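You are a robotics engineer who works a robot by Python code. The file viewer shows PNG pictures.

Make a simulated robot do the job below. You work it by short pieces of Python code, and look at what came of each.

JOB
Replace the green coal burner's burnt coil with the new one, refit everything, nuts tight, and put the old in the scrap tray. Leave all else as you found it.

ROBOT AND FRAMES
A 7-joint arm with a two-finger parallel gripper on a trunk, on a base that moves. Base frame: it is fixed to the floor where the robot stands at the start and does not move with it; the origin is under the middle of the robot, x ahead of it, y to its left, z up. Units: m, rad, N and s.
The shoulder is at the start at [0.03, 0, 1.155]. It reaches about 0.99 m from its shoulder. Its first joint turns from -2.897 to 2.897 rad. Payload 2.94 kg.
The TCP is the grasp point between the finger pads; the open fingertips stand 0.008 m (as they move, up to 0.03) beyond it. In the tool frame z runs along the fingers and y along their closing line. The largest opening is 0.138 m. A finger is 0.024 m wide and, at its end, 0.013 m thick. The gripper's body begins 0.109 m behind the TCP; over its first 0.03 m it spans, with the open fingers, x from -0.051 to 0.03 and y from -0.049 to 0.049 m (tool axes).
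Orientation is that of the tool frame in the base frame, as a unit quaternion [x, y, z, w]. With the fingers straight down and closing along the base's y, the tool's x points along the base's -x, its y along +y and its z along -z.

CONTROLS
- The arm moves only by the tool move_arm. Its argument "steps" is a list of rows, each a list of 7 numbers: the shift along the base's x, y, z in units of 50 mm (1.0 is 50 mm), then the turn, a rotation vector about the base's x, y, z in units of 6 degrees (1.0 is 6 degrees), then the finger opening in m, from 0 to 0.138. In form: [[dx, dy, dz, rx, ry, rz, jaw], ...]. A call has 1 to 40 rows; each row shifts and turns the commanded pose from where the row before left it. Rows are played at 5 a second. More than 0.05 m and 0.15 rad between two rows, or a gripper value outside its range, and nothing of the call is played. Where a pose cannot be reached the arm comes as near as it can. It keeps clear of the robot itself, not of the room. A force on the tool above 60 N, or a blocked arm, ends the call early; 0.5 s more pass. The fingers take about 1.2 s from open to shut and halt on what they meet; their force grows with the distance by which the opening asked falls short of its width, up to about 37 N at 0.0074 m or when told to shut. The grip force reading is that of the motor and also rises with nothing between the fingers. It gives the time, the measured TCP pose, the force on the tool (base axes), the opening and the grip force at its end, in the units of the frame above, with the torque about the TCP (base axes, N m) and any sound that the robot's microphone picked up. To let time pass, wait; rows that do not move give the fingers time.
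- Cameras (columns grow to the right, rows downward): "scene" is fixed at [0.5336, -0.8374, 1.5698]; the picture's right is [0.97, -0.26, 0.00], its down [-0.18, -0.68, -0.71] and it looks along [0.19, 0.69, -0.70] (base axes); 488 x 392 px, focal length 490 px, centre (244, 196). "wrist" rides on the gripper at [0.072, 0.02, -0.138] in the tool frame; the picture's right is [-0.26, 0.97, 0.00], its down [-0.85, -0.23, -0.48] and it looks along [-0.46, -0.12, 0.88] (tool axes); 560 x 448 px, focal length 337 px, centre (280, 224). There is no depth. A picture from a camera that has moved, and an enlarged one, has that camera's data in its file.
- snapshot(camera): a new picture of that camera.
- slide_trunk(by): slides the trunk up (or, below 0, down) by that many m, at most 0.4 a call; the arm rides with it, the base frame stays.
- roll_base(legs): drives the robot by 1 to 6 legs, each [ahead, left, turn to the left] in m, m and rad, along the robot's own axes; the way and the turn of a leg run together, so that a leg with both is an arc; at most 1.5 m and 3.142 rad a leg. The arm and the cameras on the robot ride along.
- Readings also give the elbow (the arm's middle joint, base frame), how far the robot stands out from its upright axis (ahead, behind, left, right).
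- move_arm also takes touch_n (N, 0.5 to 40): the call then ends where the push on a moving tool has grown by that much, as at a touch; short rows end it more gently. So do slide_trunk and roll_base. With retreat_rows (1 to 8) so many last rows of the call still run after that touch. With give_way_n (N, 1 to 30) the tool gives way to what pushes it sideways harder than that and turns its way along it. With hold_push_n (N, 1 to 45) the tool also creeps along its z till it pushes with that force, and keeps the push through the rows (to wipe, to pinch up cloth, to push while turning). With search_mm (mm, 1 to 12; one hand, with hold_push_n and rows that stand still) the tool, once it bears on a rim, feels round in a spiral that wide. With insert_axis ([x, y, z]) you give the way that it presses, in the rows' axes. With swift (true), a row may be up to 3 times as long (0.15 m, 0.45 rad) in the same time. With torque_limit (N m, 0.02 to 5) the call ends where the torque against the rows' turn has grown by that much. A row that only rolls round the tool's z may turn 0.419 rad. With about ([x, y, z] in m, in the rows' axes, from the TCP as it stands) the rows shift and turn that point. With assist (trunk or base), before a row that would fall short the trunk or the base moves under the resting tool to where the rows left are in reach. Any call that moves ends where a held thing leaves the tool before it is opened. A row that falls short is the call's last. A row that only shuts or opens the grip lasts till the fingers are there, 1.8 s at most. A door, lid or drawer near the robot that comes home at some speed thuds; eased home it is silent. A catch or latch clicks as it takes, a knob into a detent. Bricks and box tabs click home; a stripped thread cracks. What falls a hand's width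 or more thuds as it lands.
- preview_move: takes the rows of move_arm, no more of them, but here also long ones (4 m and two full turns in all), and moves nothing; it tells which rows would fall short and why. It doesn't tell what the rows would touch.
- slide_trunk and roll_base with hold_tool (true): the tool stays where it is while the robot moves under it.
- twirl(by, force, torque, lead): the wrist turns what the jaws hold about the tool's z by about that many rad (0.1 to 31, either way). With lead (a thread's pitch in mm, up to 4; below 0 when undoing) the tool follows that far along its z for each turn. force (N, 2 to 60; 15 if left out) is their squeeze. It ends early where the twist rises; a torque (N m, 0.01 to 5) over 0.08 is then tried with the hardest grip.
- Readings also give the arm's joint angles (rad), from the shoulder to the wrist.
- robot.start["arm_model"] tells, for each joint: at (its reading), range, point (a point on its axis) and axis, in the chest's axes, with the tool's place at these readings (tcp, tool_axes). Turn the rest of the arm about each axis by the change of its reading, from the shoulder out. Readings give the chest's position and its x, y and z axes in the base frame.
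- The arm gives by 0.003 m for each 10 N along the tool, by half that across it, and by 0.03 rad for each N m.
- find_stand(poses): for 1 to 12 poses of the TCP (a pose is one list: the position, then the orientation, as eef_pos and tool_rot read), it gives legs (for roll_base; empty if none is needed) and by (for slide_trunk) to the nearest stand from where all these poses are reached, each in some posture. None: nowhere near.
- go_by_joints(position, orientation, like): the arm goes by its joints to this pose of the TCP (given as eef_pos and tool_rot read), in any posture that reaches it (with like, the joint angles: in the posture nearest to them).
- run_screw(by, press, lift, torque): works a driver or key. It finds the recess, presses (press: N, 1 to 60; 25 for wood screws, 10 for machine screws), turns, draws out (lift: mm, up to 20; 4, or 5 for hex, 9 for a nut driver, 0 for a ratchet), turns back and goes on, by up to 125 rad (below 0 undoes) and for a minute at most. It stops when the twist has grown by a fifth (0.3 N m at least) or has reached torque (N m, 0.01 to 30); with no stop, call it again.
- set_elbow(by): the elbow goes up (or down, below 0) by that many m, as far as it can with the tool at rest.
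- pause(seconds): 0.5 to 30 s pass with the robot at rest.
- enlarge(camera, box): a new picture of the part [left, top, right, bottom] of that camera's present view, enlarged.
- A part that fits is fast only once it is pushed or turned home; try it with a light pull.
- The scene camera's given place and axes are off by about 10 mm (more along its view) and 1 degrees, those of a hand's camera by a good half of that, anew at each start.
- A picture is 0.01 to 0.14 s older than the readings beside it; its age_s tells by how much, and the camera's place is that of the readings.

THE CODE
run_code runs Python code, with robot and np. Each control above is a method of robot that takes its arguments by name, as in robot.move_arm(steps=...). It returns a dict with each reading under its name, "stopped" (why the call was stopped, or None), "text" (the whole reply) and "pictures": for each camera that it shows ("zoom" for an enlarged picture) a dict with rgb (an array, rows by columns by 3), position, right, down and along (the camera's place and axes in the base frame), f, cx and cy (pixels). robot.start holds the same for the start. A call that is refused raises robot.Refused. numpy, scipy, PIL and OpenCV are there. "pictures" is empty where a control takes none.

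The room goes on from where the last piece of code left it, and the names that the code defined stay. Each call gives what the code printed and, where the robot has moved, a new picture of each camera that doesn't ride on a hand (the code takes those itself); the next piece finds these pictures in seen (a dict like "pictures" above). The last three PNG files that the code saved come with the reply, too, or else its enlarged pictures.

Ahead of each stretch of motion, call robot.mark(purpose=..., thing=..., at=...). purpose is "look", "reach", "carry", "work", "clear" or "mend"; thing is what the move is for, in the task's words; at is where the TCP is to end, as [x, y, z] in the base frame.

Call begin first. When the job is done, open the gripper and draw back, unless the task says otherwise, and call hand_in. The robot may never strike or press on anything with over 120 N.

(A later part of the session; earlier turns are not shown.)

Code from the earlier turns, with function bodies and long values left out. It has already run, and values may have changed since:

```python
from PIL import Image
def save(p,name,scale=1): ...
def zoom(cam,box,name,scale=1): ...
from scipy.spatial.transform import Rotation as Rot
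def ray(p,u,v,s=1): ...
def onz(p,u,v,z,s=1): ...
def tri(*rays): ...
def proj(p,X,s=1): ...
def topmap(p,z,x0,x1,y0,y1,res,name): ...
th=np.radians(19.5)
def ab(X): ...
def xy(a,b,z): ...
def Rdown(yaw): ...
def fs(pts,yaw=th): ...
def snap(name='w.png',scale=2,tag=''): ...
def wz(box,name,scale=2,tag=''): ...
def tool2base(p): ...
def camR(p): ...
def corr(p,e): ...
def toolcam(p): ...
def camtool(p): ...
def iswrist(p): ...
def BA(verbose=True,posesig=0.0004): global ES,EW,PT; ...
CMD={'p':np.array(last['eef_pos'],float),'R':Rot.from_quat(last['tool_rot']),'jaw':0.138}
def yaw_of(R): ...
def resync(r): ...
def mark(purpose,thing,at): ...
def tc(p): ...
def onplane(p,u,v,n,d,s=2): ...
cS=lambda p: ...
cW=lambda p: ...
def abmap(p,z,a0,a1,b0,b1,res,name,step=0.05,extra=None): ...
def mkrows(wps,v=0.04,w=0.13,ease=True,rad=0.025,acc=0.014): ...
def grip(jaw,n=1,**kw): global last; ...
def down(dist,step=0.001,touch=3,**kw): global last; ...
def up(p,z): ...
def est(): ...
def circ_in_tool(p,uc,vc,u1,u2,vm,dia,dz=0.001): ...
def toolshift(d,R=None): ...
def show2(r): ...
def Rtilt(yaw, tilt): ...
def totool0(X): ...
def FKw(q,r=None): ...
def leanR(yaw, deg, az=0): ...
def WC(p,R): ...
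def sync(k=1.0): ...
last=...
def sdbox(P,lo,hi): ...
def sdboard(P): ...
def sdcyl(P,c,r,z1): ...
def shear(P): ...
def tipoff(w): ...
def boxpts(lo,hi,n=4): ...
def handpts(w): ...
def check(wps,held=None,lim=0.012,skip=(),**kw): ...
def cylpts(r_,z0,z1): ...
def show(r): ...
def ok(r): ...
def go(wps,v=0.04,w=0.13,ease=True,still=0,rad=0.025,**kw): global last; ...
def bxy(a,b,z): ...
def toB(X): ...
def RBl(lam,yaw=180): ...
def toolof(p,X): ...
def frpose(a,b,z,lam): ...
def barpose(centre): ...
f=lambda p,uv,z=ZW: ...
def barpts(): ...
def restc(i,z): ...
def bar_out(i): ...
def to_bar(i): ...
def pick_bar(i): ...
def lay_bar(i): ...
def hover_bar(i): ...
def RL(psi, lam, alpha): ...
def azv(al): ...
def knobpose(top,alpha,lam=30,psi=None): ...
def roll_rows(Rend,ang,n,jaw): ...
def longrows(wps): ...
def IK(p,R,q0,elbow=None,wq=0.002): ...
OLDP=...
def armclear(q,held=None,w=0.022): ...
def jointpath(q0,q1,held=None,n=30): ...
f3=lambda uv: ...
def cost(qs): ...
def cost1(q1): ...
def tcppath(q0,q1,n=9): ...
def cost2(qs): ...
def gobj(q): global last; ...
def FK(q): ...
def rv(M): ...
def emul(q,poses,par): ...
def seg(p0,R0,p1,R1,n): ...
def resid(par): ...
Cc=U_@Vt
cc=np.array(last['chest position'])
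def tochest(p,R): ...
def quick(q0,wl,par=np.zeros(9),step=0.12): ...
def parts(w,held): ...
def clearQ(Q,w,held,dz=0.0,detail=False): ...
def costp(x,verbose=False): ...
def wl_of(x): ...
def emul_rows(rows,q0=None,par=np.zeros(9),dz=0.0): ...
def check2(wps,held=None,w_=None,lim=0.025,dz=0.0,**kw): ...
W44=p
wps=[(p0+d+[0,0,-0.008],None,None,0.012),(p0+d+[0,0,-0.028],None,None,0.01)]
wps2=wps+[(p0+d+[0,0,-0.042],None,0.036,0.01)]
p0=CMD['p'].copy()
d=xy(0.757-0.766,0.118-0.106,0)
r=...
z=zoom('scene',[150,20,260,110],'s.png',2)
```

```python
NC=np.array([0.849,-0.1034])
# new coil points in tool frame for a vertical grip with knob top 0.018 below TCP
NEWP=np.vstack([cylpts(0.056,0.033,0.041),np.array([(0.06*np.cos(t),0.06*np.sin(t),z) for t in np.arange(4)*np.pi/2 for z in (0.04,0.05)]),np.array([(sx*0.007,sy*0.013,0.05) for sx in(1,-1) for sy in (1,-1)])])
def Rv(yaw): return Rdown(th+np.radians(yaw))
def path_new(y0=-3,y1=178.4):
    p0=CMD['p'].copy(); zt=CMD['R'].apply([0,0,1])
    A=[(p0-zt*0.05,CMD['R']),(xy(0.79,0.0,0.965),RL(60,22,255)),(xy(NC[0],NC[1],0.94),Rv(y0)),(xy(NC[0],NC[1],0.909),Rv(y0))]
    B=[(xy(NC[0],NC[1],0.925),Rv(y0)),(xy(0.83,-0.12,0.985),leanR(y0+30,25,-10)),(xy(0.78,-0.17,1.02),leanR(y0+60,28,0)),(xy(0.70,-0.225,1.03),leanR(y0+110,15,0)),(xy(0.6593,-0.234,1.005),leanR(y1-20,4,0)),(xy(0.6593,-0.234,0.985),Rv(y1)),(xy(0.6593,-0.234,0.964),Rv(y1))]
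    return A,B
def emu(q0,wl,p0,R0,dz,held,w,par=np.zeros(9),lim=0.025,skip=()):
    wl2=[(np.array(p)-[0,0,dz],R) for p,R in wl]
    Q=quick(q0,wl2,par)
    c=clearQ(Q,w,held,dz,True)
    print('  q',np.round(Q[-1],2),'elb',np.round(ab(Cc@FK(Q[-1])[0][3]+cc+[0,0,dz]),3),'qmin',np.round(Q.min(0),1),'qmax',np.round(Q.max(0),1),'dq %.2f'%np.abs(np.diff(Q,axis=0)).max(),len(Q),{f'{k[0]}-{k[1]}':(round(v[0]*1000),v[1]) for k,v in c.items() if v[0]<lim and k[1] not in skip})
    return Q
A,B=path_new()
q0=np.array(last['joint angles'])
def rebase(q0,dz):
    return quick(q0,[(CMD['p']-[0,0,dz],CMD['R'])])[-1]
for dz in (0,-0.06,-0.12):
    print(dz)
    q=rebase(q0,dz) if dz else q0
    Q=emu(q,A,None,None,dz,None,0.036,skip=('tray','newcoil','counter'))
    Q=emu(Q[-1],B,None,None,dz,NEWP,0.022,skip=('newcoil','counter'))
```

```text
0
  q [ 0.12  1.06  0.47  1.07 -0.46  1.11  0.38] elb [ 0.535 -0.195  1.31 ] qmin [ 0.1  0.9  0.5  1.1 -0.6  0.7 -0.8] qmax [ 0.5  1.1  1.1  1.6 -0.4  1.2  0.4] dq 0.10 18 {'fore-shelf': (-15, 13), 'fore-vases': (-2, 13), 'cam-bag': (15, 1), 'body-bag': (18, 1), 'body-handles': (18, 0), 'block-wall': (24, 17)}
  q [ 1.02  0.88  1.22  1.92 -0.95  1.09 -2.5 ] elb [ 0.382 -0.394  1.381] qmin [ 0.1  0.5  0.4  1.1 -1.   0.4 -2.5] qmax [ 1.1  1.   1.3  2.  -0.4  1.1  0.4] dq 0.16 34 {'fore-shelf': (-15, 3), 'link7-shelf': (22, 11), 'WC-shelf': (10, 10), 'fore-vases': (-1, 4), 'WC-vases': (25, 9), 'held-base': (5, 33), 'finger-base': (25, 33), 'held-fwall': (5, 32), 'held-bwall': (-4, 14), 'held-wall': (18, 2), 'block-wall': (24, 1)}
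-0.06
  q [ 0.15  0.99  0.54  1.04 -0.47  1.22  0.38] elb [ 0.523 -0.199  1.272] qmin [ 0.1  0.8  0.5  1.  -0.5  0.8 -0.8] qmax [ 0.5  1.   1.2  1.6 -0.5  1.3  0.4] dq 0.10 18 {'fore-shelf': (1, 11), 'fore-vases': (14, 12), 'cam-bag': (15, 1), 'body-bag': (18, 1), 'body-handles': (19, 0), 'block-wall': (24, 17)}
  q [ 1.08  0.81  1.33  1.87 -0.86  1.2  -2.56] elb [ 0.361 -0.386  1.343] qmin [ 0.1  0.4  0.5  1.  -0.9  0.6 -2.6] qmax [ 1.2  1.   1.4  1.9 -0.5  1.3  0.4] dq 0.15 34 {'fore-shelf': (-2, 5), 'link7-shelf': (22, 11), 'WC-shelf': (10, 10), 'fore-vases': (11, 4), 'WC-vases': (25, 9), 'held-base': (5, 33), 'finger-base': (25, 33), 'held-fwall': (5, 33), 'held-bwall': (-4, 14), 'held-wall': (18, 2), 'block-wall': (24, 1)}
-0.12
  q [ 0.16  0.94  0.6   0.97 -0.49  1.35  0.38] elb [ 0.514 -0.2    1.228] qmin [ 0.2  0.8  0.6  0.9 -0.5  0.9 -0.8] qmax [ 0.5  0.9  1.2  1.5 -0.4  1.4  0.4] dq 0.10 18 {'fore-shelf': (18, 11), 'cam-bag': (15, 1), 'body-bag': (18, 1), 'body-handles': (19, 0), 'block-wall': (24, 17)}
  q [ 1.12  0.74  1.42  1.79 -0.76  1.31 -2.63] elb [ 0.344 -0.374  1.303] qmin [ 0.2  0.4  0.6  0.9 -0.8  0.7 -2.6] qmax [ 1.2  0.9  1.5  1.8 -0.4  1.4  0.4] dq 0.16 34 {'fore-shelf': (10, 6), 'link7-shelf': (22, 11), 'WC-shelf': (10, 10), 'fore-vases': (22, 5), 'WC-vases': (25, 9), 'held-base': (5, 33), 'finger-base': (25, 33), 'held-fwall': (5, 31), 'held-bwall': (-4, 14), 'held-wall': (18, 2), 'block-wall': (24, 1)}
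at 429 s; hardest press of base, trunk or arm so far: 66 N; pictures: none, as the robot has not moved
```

```python
def swivel(q0,dzel):
    q=np.array(q0,float); z0=FK(q)[0][3][2]; p,R=FK(q)[2:]
    for it in range(400):
        pts,axs,pp,RR=FK(q); J=np.vstack([np.cross(axs,pp-pts).T,axs.T])
        n=np.linalg.svd(J)[2][-1]
        g=(FK(q+1e-4*n)[0][3][2]-pts[3][2])/1e-4
        err=z0+dzel-pts[3][2]
        if abs(err)<5e-4: break
        q=q+n*np.clip(err/g,-0.03,0.03); q=emul(q,[(p,R)],np.zeros(9))[-1]
    return q
for de,dz in ((-0.06,0),(-0.10,0),(-0.14,0),(-0.18,0),(-0.08,-0.06)):
    q=rebase(q0,dz) if dz else q0
    q=swivel(q,de); print(de,dz,np.round(q,2),np.round(ab(Cc@FK(q)[0][3]+cc+[0,0,dz]),3),{k:round(v*1000) for k,v in clearQ(q[None],0.036,None,dz).items() if v<0.04})
    Q=emu(q,A,None,None,dz,None,0.036,skip=('tray','newcoil','counter'))
    Q=emu(Q[-1],B,None,None,dz,NEWP,0.022,skip=('newcoil','counter'))
```

```text
-0.06 0 [ 0.46  1.31  1.27  1.57 -1.01  0.81 -0.57] [ 0.535 -0.296  1.243] {'bag': 17, 'handles': 18, 'counter': 23, 'tray': -4}
  q [ 0.28  1.17  0.85  1.07 -0.83  1.22  0.54] elb [ 0.54 -0.24  1.28] qmin [ 0.3  1.1  0.9  1.1 -1.   0.8 -0.6] qmax [ 0.6  1.3  1.3  1.6 -0.8  1.3  0.5] dq 0.10 18 {'fore-shelf': (-3, 13), 'fore-vases': (10, 12), 'cam-bag': (15, 1), 'body-bag': (18, 1), 'body-handles': (18, 0), 'block-wall': (24, 17)}
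  q [ 1.08  1.07  1.41  1.92 -1.14  1.27 -2.39] elb [ 0.385 -0.434  1.327] qmin [ 0.3  0.7  0.9  1.1 -1.2  0.6 -2.4] qmax [ 1.2  1.2  1.5  2.  -0.8  1.3  0.5] dq 0.16 34 {'fore-shelf': (-8, 5), 'link7-shelf': (22, 11), 'WC-shelf': (10, 10), 'fore-vases': (7, 4), 'WC-vases': (25, 9), 'held-base': (5, 33), 'finger-base': (25, 33), 'held-fwall': (5, 32), 'held-bwall': (-4, 14), 'held-wall': (18, 2), 'block-wall': (24, 1)}
-0.1 0 [ 0.49  1.44  1.4   1.57 -1.19  0.93 -0.5 ] [ 0.537 -0.308  1.203] {'bag': 17, 'handles': 18, 'counter': 23, 'tray': -4}
  q [ 0.35  1.26  1.06  1.07 -1.04  1.31  0.61] elb [ 0.543 -0.26   1.255] qmin [ 0.3  1.2  1.1  1.1 -1.2  1.  -0.5] qmax [ 0.6  1.4  1.5  1.6 -1.   1.4  0.6] dq 0.10 18 {'fore-shelf': (10, 13), 'fore-vases': (20, 12), 'cam-bag': (15, 1), 'body-bag': (18, 1), 'body-handles': (18, 0), 'block-wall': (24, 17)}
  q [ 1.1   1.18  1.49  1.92 -1.22  1.37 -2.35] elb [ 0.388 -0.449  1.296] qmin [ 0.3  0.8  1.1  1.1 -1.4  0.8 -2.4] qmax [ 1.2  1.2  1.5  2.  -1.   1.4  0.6] dq 0.16 34 {'fore-shelf': (0, 5), 'link7-shelf': (22, 11), 'WC-shelf': (10, 10), 'fore-vases': (14, 4), 'WC-vases': (25, 9), 'held-base': (5, 33), 'finger-base': (25, 33), 'held-fwall': (5, 32), 'held-bwall': (-4, 14), 'held-wall': (18, 2), 'block-wall': (24, 1)}
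-0.14 0 [ 0.5   1.56  1.53  1.57 -1.34  1.05 -0.45] [ 0.538 -0.313  1.163] {'bag': 17, 'handles': 18, 'counter': 23, 'tray': -4}
  q [ 0.39  1.36  1.26  1.07 -1.23  1.41  0.66] elb [ 0.546 -0.275  1.226] qmin [ 0.4  1.3  1.3  1.1 -1.3  1.1 -0.5] qmax [ 0.6  1.5  1.6  1.6 -1.2  1.5  0.7] dq 0.10 18 {'fore-shelf': (24, 13), 'cam-bag': (15, 1), 'body-bag': (18, 1), 'body-handles': (18, 0), 'block-wall': (24, 17)}
  q [ 1.1   1.28  1.56  1.92 -1.3   1.46 -2.32] elb [ 0.392 -0.46   1.264] qmin [ 0.4  1.   1.3  1.1 -1.5  1.  -2.3] qmax [ 1.2  1.3  1.6  2.  -1.2  1.5  0.7] dq 0.15 34 {'fore-shelf': (10, 10), 'link7-shelf': (22, 11), 'WC-shelf': (10, 10), 'fore-vases': (23, 5), 'WC-vases': (25, 9), 'held-base': (5, 33), 'finger-base': (25, 33), 'held-fwall': (5, 32), 'held-bwall': (-4, 14), 'held-wall': (18, 2), 'block-wall': (24, 1)}
-0.18 0 [ 0.5   1.68  1.66  1.57 -1.47  1.18 -0.43] [ 0.537 -0.311  1.123] {'bag': 12, 'handles': 18, 'counter': 23, 'tray': -4}
  q [ 0.42  1.47  1.46  1.07 -1.43  1.52  0.69] elb [ 0.548 -0.284  1.193] qmin [ 0.4  1.4  1.5  1.1 -1.4  1.2 -0.4] qmax [ 0.6  1.7  1.7  1.6 -1.4  1.6  0.7] dq 0.10 18 {'cam-bag': (15, 1), 'body-bag': (18, 1), 'body-handles': (18, 0), 'block-wall': (24, 17)}
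  q [ 1.1   1.38  1.64  1.92 -1.37  1.57 -2.29] elb [ 0.396 -0.467  1.23 ] qmin [ 0.4  1.2  1.5  1.1 -1.7  1.2 -2.3] qmax [ 1.2  1.5  1.7  2.  -1.3  1.6  0.7] dq 0.14 34 {'fore-shelf': (10, 10), 'link7-shelf': (22, 11), 'WC-shelf': (10, 10), 'fore-vases': (25, 9), 'WC-vases': (25, 9), 'held-base': (5, 33), 'finger-base': (25, 33), 'held-fwall': (5, 32), 'held-bwall': (-4, 14), 'held-wall': (18, 2), 'block-wall': (24, 1)}
-0.08 -0.06 [ 0.5   1.3   1.42  1.56 -1.03  0.96 -0.53] [ 0.528 -0.305  1.192] {'bag': 18, 'handles': 19, 'counter': 26, 'tray': -1}
  q [ 0.32  1.14  1.01  1.04 -0.9   1.36  0.56] elb [ 0.533 -0.249  1.233] qmin [ 0.3  1.1  1.   1.  -1.   1.  -0.6] qmax [ 0.6  1.3  1.5  1.6 -0.9  1.4  0.6] dq 0.10 18 {'fore-shelf': (19, 11), 'cam-bag': (15, 1), 'body-bag': (18, 1), 'body-handles': (19, 0), 'block-wall': (24, 17)}
  q [ 1.11  1.13  1.61  1.87 -1.14  1.48 -2.38] elb [ 0.379 -0.445  1.255] qmin [ 0.3  0.7  1.   1.  -1.2  0.8 -2.4] qmax [ 1.2  1.1  1.7  1.9 -0.9  1.5  0.6] dq 0.15 34 {'fore-shelf': (7, 5), 'link7-shelf': (22, 11), 'WC-shelf': (10, 10), 'fore-vases': (20, 5), 'WC-vases': (25, 9), 'held-base': (5, 33), 'finger-base': (25, 33), 'held-fwall': (5, 32), 'held-bwall': (-4, 14), 'held-wall': (18, 2), 'block-wall': (24, 1)}
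at 429 s; hardest press of base, trunk or arm so far: 66 N; pictures: none, as the robot has not moved
```

```python
p0=CMD['p'].copy(); zt=CMD['R'].apply([0,0,1])
W1=[(p0-zt*0.025+xy(0.001,0,0),None,0.036,0.012),(p0-zt*0.06+xy(0.008,-0.005,0),None,0.036,0.025),(xy(0.795,-0.005,0.968),RL(65,27,258),0.036)]
rows=check2(W1,None,0.036,lim=0.035)
Q=emul_rows(rows)
for de in (-0.12,-0.15,-0.18):
    q=swivel(Q[-1],de); print(de,np.round(q,2),np.round(ab(Cc@FK(q)[0][3]+cc),3),{k:round(v*1000) for k,v in clearQ(q[None],0.036,None,0).items() if v<0.04})
    A2=[(xy(0.835,-0.085,0.945),RL(20,10,250)),(xy(NC[0],NC[1],0.935),Rv(-3)),(xy(NC[0],NC[1],0.909),Rv(-3))]
    Q2=emu(q,A2,None,None,0,None,0.036,skip=('tray','counter'),lim=0.035)
```

```text
8 rows q [ 0.53  1.02  1.02  1.5  -0.5   0.82 -0.71] elb [ 0.493 -0.304  1.334] minq2 1.02 dq 0.03 {'fore-shelf': (9, 7), 'fore-vases': (22, 7), 'link7-bag': (34, 0), 'cam-bag': (18, 1), 'knuckle-bag': (30, 1), 'body-bag': (20, 1), 'fore-handles': (30, 0), 'link7-handles': (32, 0), 'WC-handles': (32, 0), 'cam-handles': (31, 0), 'knuckle-handles': (28, 1), 'body-handles': (19, 0), 'finger-counter': (30, 0), 'knuckle-tray': (31, 0), 'finger-tray': (3, 0)}
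8 rows q [ 0.54  1.03  1.04  1.5  -0.52  0.83 -0.7 ] elb [ 0.493 -0.307  1.331] minq2 1.03 dq 0.03 {'fore-shelf': (10, 7), 'fore-vases': (22, 7), 'link7-bag': (34, 0), 'cam-bag': (18, 1), 'knuckle-bag': (30, 1), 'body-bag': (20, 1), 'fore-handles': (30, 0), 'link7-handles': (32, 0), 'WC-handles': (32, 0), 'cam-handles': (31, 0), 'knuckle-handles': (28, 1), 'body-handles': (19, 0), 'finger-counter': (30, 0), 'knuckle-tray': (31, 0), 'finger-tray': (3, 0)}
every row is in reach
-0.12 [ 0.66  1.41  1.53  1.5  -1.15  1.14 -0.37] [ 0.508 -0.361  1.215] {}
  q [ 0.38  1.31  1.18  1.07 -1.15  1.37  0.64] elb [ 0.545 -0.27   1.238] qmin [ 0.4  1.3  1.2  1.1 -1.2  1.1 -0.3] qmax [ 0.7  1.4  1.5  1.5 -1.1  1.4  0.6] dq 0.10 13 {'fore-shelf': (23, 8), 'fore-vases': (33, 9), 'block-wall': (24, 12), 'knuckle-newcoil': (31, 12), 'finger-newcoil': (3, 12)}
-0.15 [ 0.66  1.51  1.64  1.5  -1.27  1.23 -0.33] [ 0.51  -0.362  1.184] {}
  q [ 0.4   1.39  1.33  1.07 -1.3   1.45  0.67] elb [ 0.546 -0.279  1.215] qmin [ 0.4  1.4  1.3  1.1 -1.3  1.2 -0.2] qmax [ 0.7  1.5  1.6  1.5 -1.3  1.5  0.7] dq 0.10 13 {'block-wall': (24, 12), 'knuckle-newcoil': (31, 12), 'finger-newcoil': (3, 12)}
-0.18 [ 0.65  1.6   1.74  1.5  -1.38  1.33 -0.31] [ 0.513 -0.36   1.154] {}
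  q [ 0.42  1.48  1.48  1.07 -1.44  1.53  0.69] elb [ 0.548 -0.284  1.19 ] qmin [ 0.4  1.4  1.5  1.1 -1.4  1.3 -0.2] qmax [ 0.6  1.6  1.7  1.5 -1.4  1.6  0.7] dq 0.10 13 {'block-wall': (24, 12), 'knuckle-newcoil': (31, 12), 'finger-newcoil': (4, 12)}
at 429 s; hardest press of base, trunk or arm so far: 66 N; pictures: scene
```

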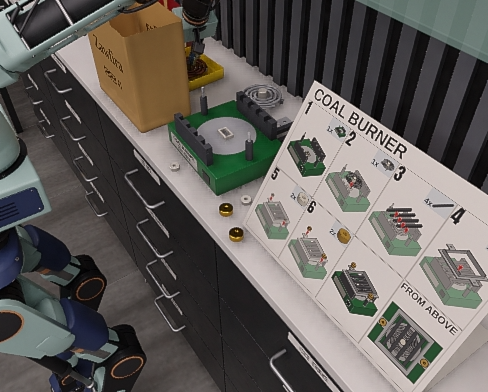

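```python
W1=[(p0-zt*0.022+xy(0.001,0,0),None,0.036,0.012),(xy(0.772,0.06,0.948),None,0.036,0.025)]
rows=check2(W1,None,0.036,lim=0.03)
Q=emul_rows(rows)
q=swivel(Q[-1],-0.15); print(np.round(q,2),np.round(ab(Cc@FK(q)[0][3]+cc),3),{k:round(v*1000) for k,v in clearQ(q[None],0.036,None,0).items() if v<0.05})
A2=[(xy(0.81,-0.02,0.948),RL(55,22,256)),(xy(0.84,-0.09,0.943),RL(15,7,250)),(xy(NC[0],NC[1],0.935),Rv(-3)),(xy(NC[0],NC[1],0.909),Rv(-3))]
Q2=emu(q,A2,None,None,0,None,0.036,skip=('counter',),lim=0.035)
mark('clear','burnt coil, left in the scrap tray',W1[-1][0])
r=grip(0.036)
r=go(W1)
p=snap('w.png',2)
```

```text
5 rows q [ 0.48  1.09  1.07  1.54 -0.58  0.76 -0.9 ] elb [ 0.511 -0.293  1.311] minq2 1.08 dq 0.02 {'cam-bag': (18, 0), 'body-bag': (21, 0), 'fore-handles': (30, 0), 'knuckle-handles': (29, 0), 'body-handles': (19, 0), 'finger-counter': (30, 0), 'finger-tray': (3, 0)}
5 rows q [ 0.48  1.09  1.08  1.54 -0.59  0.77 -0.9 ] elb [ 0.511 -0.293  1.31 ] minq2 1.09 dq 0.02 {'cam-bag': (18, 0), 'body-bag': (21, 0), 'fore-handles': (30, 0), 'knuckle-handles': (29, 0), 'body-handles': (19, 0), 'finger-counter': (30, 0), 'finger-tray': (3, 0)}
every row is in reach
[ 0.58  1.57  1.64  1.54 -1.31  1.18 -0.54] [ 0.525 -0.339  1.161] {'bag': 38, 'handles': 41, 'tray': 30}
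  q [ 0.4   1.4   1.33  1.07 -1.3   1.45  0.67] elb [ 0.546 -0.279  1.214] qmin [ 0.4  1.4  1.3  1.1 -1.3  1.2 -0.5] qmax [ 0.6  1.6  1.6  1.5 -1.3  1.5  0.7] dq 0.10 17 {'block-wall': (24, 16), 'knuckle-newcoil': (31, 16), 'finger-newcoil': (3, 16), 'finger-tray': (30, 0)}
t 430.0 ab [0.756  0.1108 0.9164] err(mm) [1.  2.4 0.1] yaw 83.1 roterr [-0.001 -0.002 -0.001] WC [ 0.739 -0.024  1.152] elb [ 0.525 -0.26   1.306] 
   F [-0.5 -0.3  0.8] T [-0.04  0.01  0.  ] w 0.0361 gf 0.0 q [0.361, 1.11, 1.007, 1.573, -0.62, 0.649, -0.803]
   > mean force: [-0.13, -0.1, 0.23]
t 431.4 ab [0.7708 0.0599 0.9472] err(mm) [-1.2 -0.1 -0.8] yaw 83.1 roterr [-0.001  0.001 -0.   ] WC [ 0.755 -0.075  1.183] elb [ 0.509 -0.293  1.31 ] 
   F [0.2 0.  0.9] T [0.05 0.   0.  ] w 0.0361 gf 0.0 q [0.471, 1.089, 1.065, 1.545, -0.578, 0.754, -0.899]
at 431 s; hardest press of base, trunk or arm so far: 66 N; pictures: scene, w.png
```

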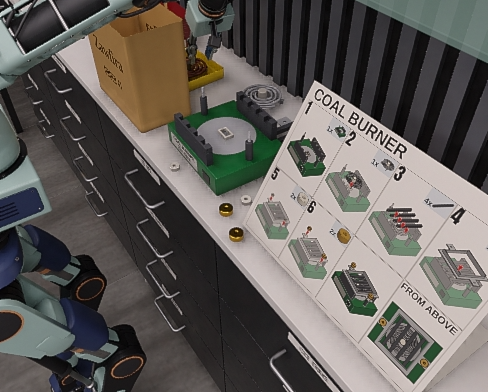

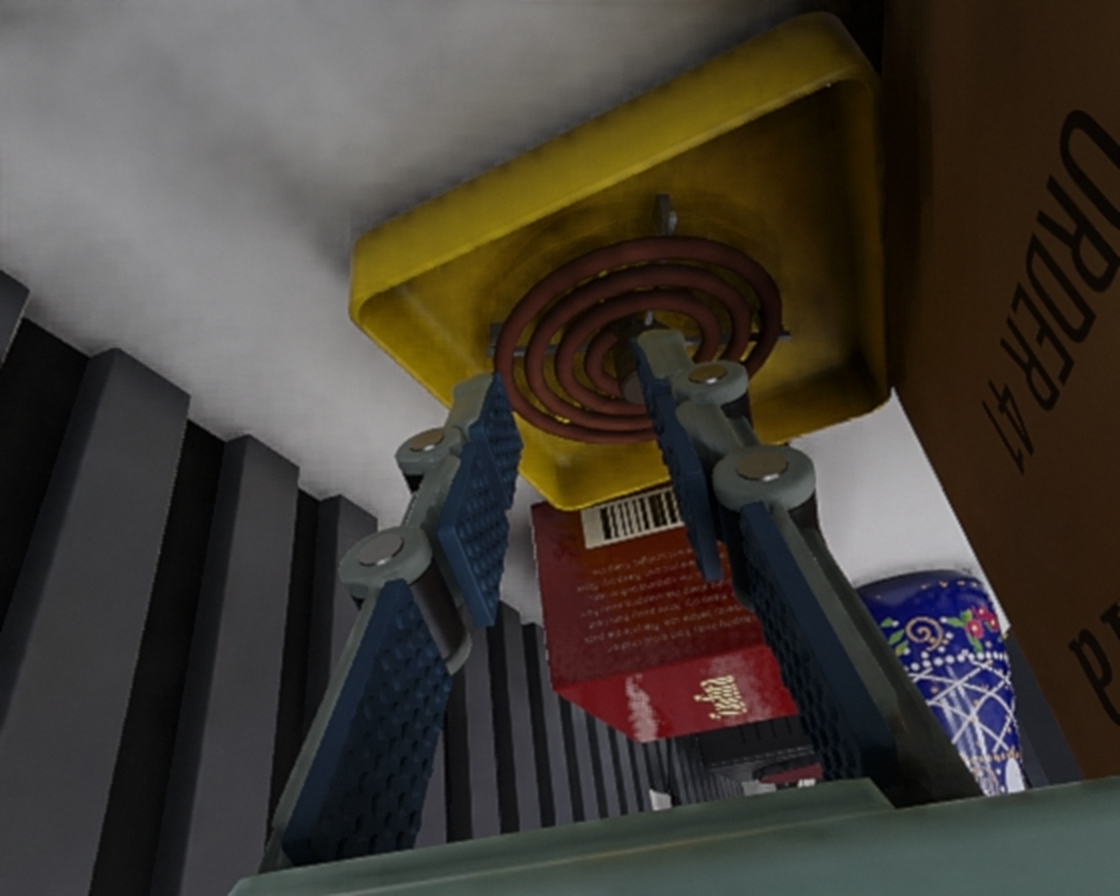

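```python
mark('reach','new coil',xy(NC[0],NC[1],0.909))
r=robot.set_elbow(by=-0.15); last=r; show(r)
e,Re=est(); print(ab(e))
A2=[(xy(0.81,-0.02,0.948),RL(55,22,256),0.036),(xy(0.84,-0.09,0.943),RL(15,7,250),0.036),(xy(NC[0],NC[1],0.936),Rv(-3),0.036)]
rows=check2(A2,None,0.036,lim=0.035)
```

```text
t 432.9 ab [0.7728 0.0603 0.9469] err(mm) [ 0.8  0.3 -1.1] yaw 83.1 roterr [-0.003 -0.001 -0.   ] WC [ 0.757 -0.074  1.183] elb [ 0.524 -0.341  1.163] 
   F [ 0.2 -0.6  0.1] T [-0.02 -0.   -0.01] w 0.0361 gf 0.1 q [0.581, 1.573, 1.625, 1.543, -1.312, 1.168, -0.543]
[0.7725 0.0596 0.9474]
13 rows q [ 0.4   1.36  1.34  1.06 -1.27  1.48  0.67] elb [ 0.544 -0.278  1.229] minq2 1.36 dq 0.06 {'fore-shelf': (34, 11), 'block-wall': (24, 12), 'finger-newcoil': (17, 12), 'finger-tray': (30, 1)}
13 rows q [ 0.41  1.37  1.37  1.06 -1.3   1.5   0.67] elb [ 0.545 -0.279  1.224] minq2 1.37 dq 0.06 {'block-wall': (24, 12), 'finger-newcoil': (17, 12), 'finger-tray': (30, 1)}
every row is in reach
at 433 s; hardest press of base, trunk or arm so far: 66 N; pictures: scene
```

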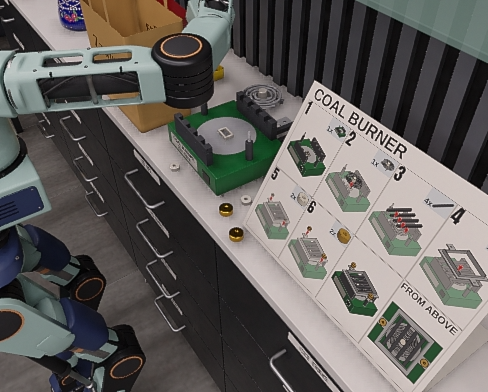

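```python
r=go(A2,still=1)
W45=snap('w.png',2)
Z45=wz([170,90,410,280],'wz.png',2)
S45=zoom('scene',[220,60,310,132],'s.png',2)
```

```text
t 436.2 ab [ 0.8495 -0.1022  0.9345] err(mm) [ 0.5  1.2 -1.5] yaw -3.1 roterr [ 0.002  0.002 -0.001] WC [ 0.85  -0.103  1.206] elb [ 0.545 -0.278  1.228] 
   F [ 0.2 -0.3  0. ] T [-0.    0.02  0.03] w 0.0361 gf 0.0 q [0.394, 1.342, 1.326, 1.051, -1.246, 1.478, 0.658]
at 436 s; hardest press of base, trunk or arm so far: 66 N; pictures: scene, w.png, wz.png, s.png
```

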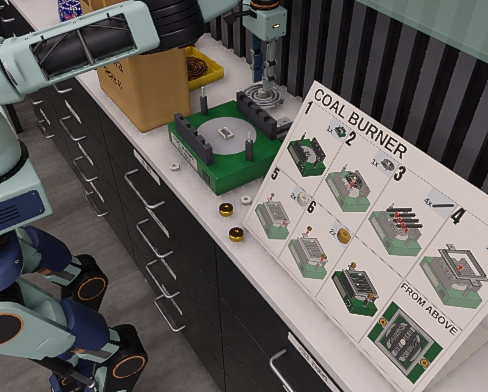

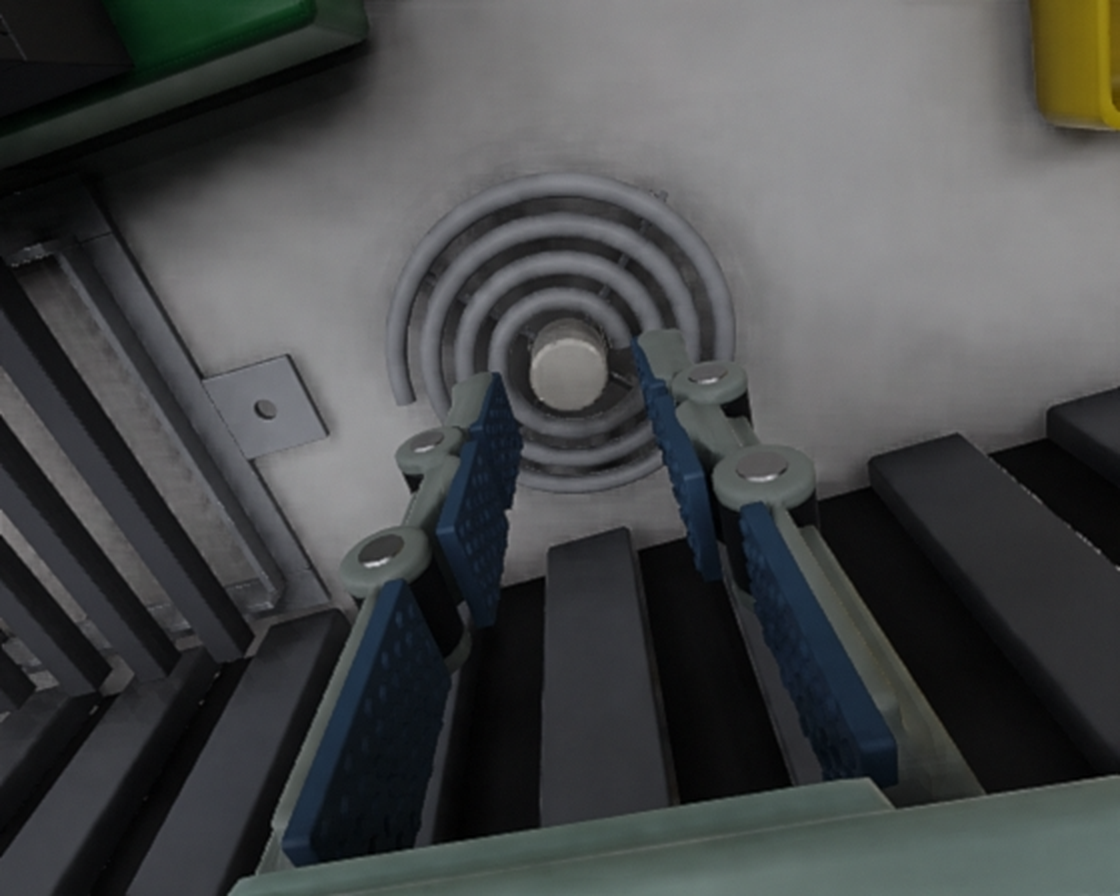

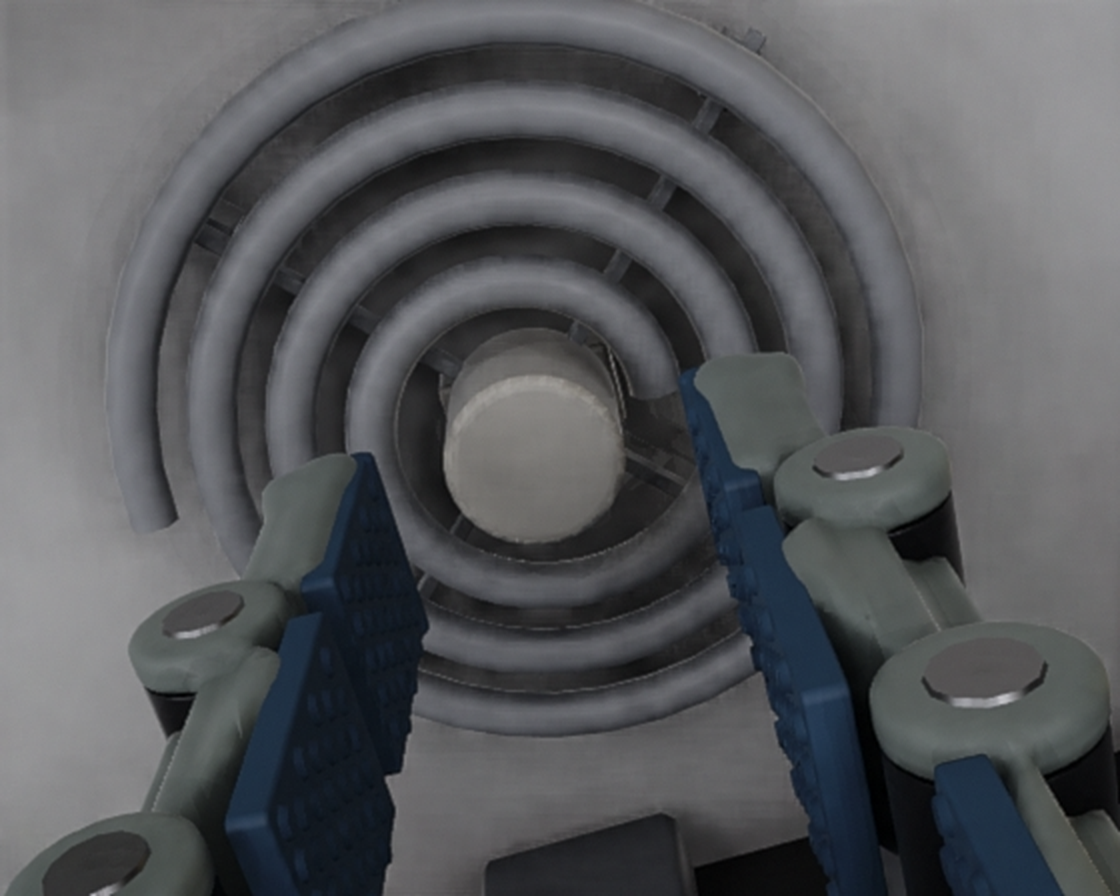

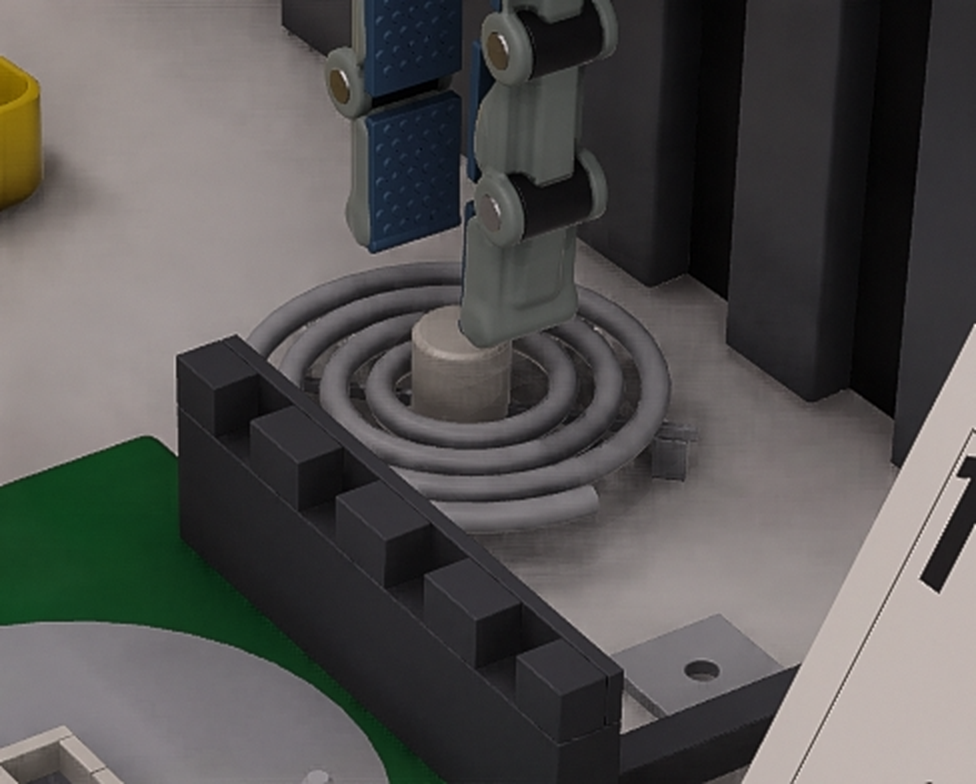

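```python
c=cW(Z45)
X,res=tri(ray(c,535,461,2),ray(cS(S45),462,333,2)); print(ab(X),res)
print('knob on .891',ab(onz(c,535,461,0.891,2)), 'tool',np.round(toolof(Z45,onz(c,535,461,0.891,2))*1000,1))
im=abmap(c,0.8695,0.785,0.915,-0.168,-0.038,0.00013,None,step=0.02)
im=np.clip((im.astype(float)/255)**0.7*330,0,255).astype(np.uint8)
Image.fromarray(im).save('m.png')
zz=wz([255,150,315,200],'wz2.png',2)
t,Rm=camtool(Z45); print(ab(t),np.degrees(yaw_of(Rot.from_matrix(Rm))-th), ab(Rm[:,2]))
```

```text
[ 0.8497 -0.104   0.8902] [0.0004, 0.0004]
knob on .891 [ 0.8498 -0.1041  0.891 ] tool [ 0.4 -1.5 43.1]
[ 0.8503 -0.1027  0.9341] -3.070656121285865 [ 0.0006  0.0032 -1.    ]
at 436 s; hardest press of base, trunk or arm so far: 66 N; pictures: m.png, wz2.png
```

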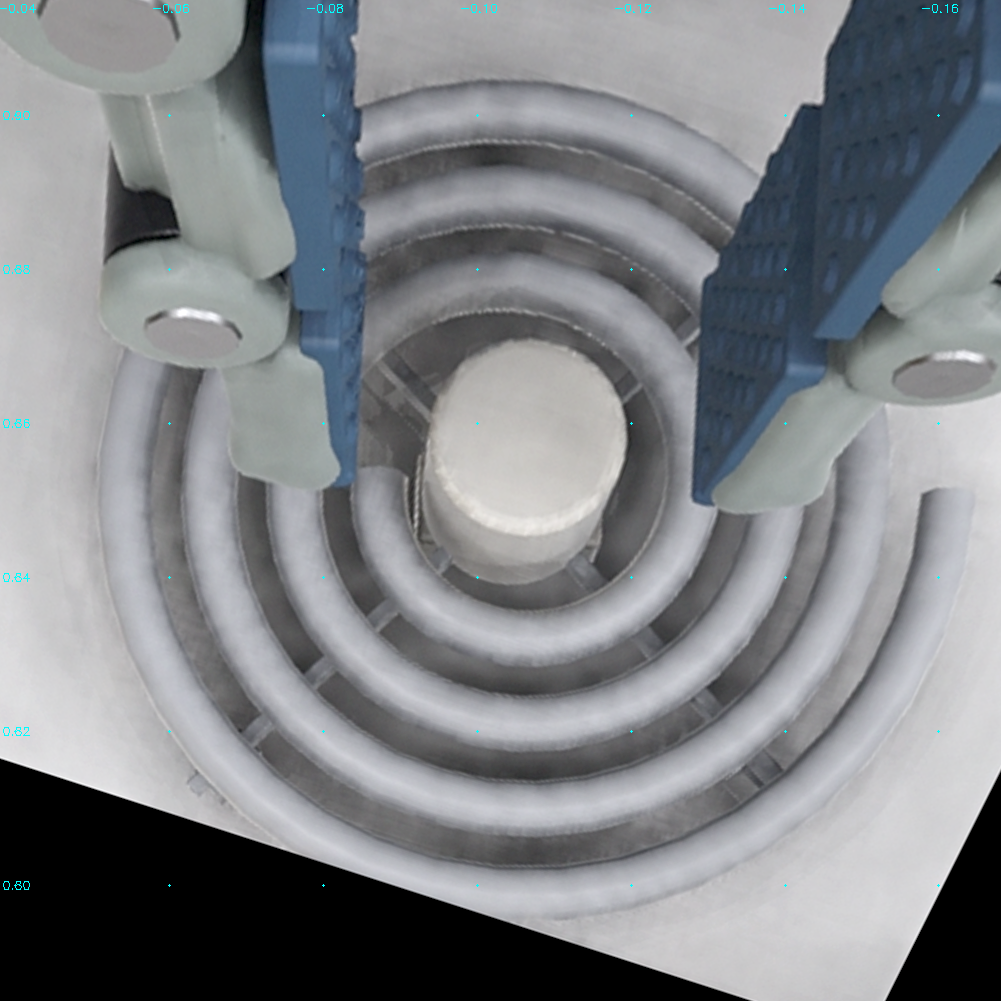

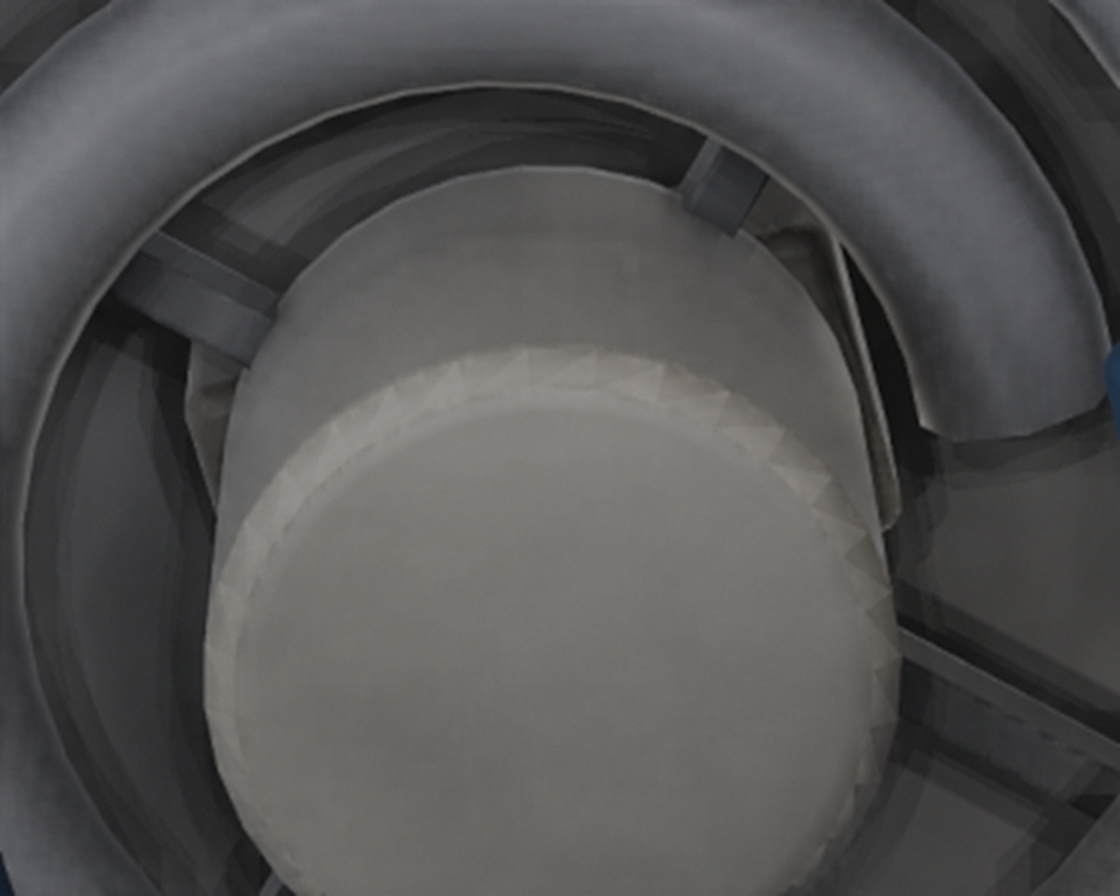

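```python
e,_=est(); print(ab(e),ab(CMD['p']))
tgt=xy(0.8498,-0.1041,0.9092); d=tgt-e
mark('reach','new coil',tgt)
r=go([(CMD['p']+d,None,0.034,0.008)],still=1)
e,_=est(); print(ab(e))
Z46=wz([170,90,410,280],'wz.png',2)
S46=zoom('scene',[235,70,295,118],'s.png',2)
```

```text
[ 0.85   -0.1025  0.9342] [ 0.849  -0.1034  0.936 ]
t 437.2 ab [ 0.8487 -0.1041  0.9101] err(mm) [-0.1  0.9 -0.9] yaw -3.1 roterr [ 0.004  0.001 -0.001] WC [ 0.849 -0.105  1.182] elb [ 0.547 -0.281  1.214] 
   F [ 0.7 -0.8  3.3] T [-0.11 -0.06  0.08] w 0.0344 gf 0.8 q [0.403, 1.388, 1.328, 1.068, -1.29, 1.45, 0.67]
[ 0.849  -0.1047  0.9096]
at 437 s; hardest press of base, trunk or arm so far: 66 N; pictures: scene, wz.png, s.png
```

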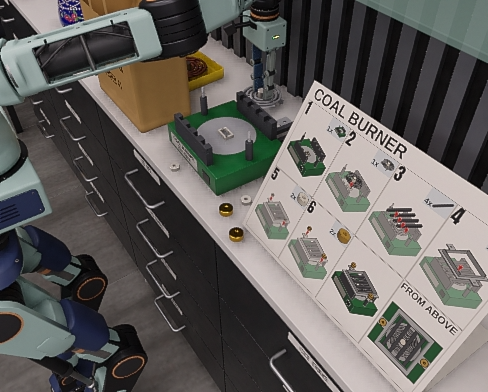

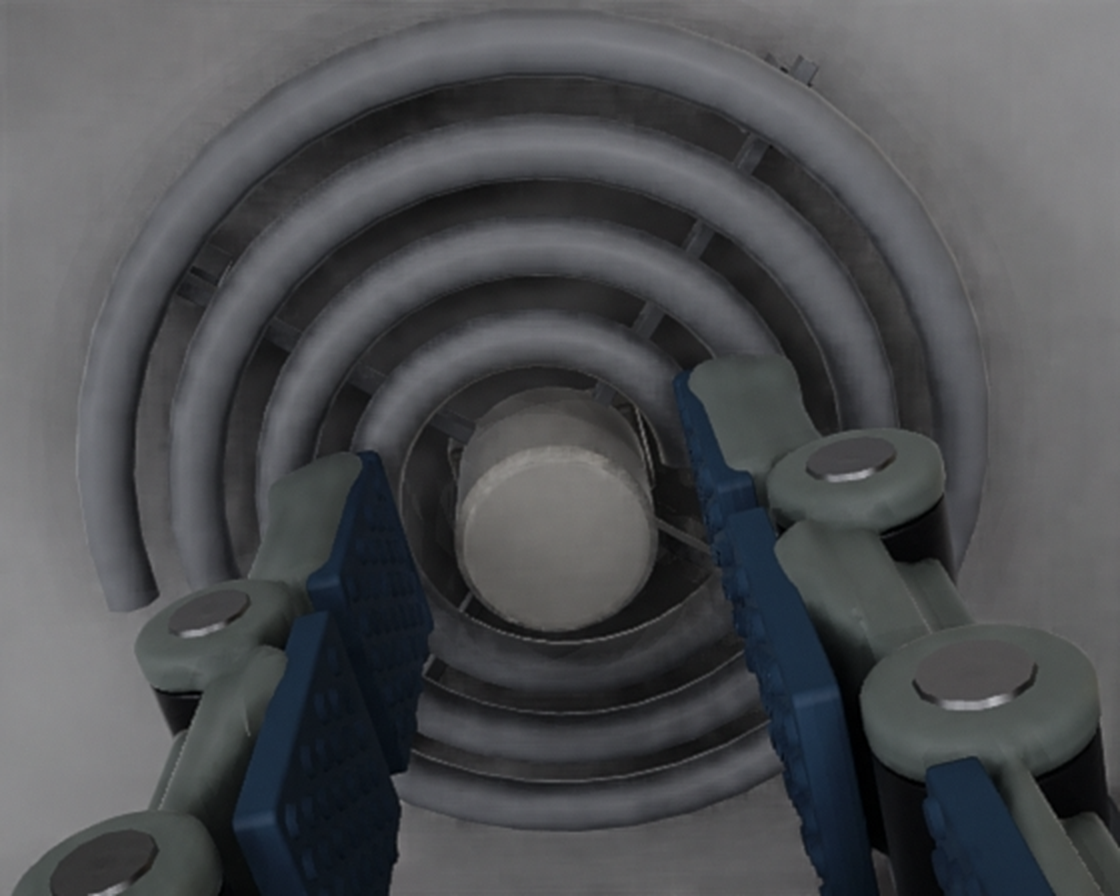

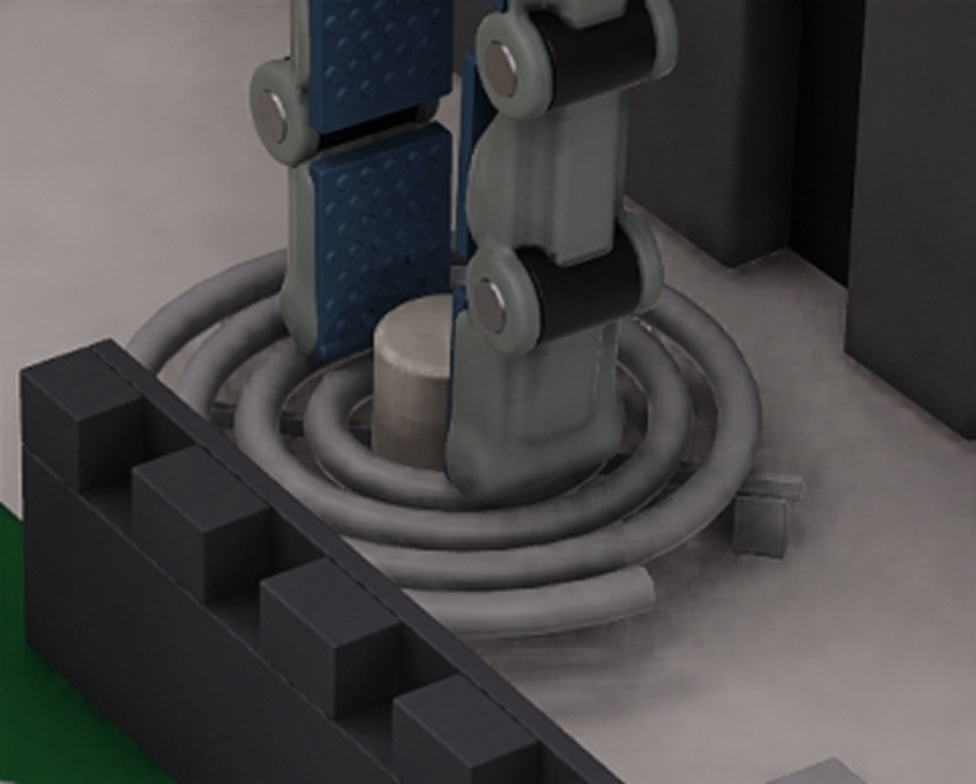

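```python
r=robot.move_arm(steps=[[0,0,0.0015/0.05,0,0,0,0.030],[0,0,0,0,0,0,0.0],[0,0,0,0,0,0,0.0]]); last=r
CMD['p']=CMD['p']+[0,0,0.0015]; CMD['jaw']=0.0; CMD['w']=0.022; show(r)
e,_=est(); print(ab(e))
Z47=wz([170,90,410,280],'wz.png',2)
S47=zoom('scene',[235,70,295,118],'s.png',2)
```

```text
t 438.1 ab [ 0.8479 -0.1037  0.9091] err(mm) [-0.9  1.3 -3.4] yaw -3.1 roterr [ 0.002 -0.002 -0.001] WC [ 0.847 -0.104  1.181] elb [ 0.546 -0.283  1.211] 
   F [ 0.3  0.5 -0.2] T [-0.   -0.01  0.01] w 0.0231 gf 36.4 q [0.405, 1.384, 1.326, 1.077, -1.288, 1.449, 0.675]
   > mean force: [0.28, 0.3, 0.04]
[ 0.8481 -0.1046  0.9103]
at 438 s; hardest press of base, trunk or arm so far: 66 N; pictures: scene, wz.png, s.png
```

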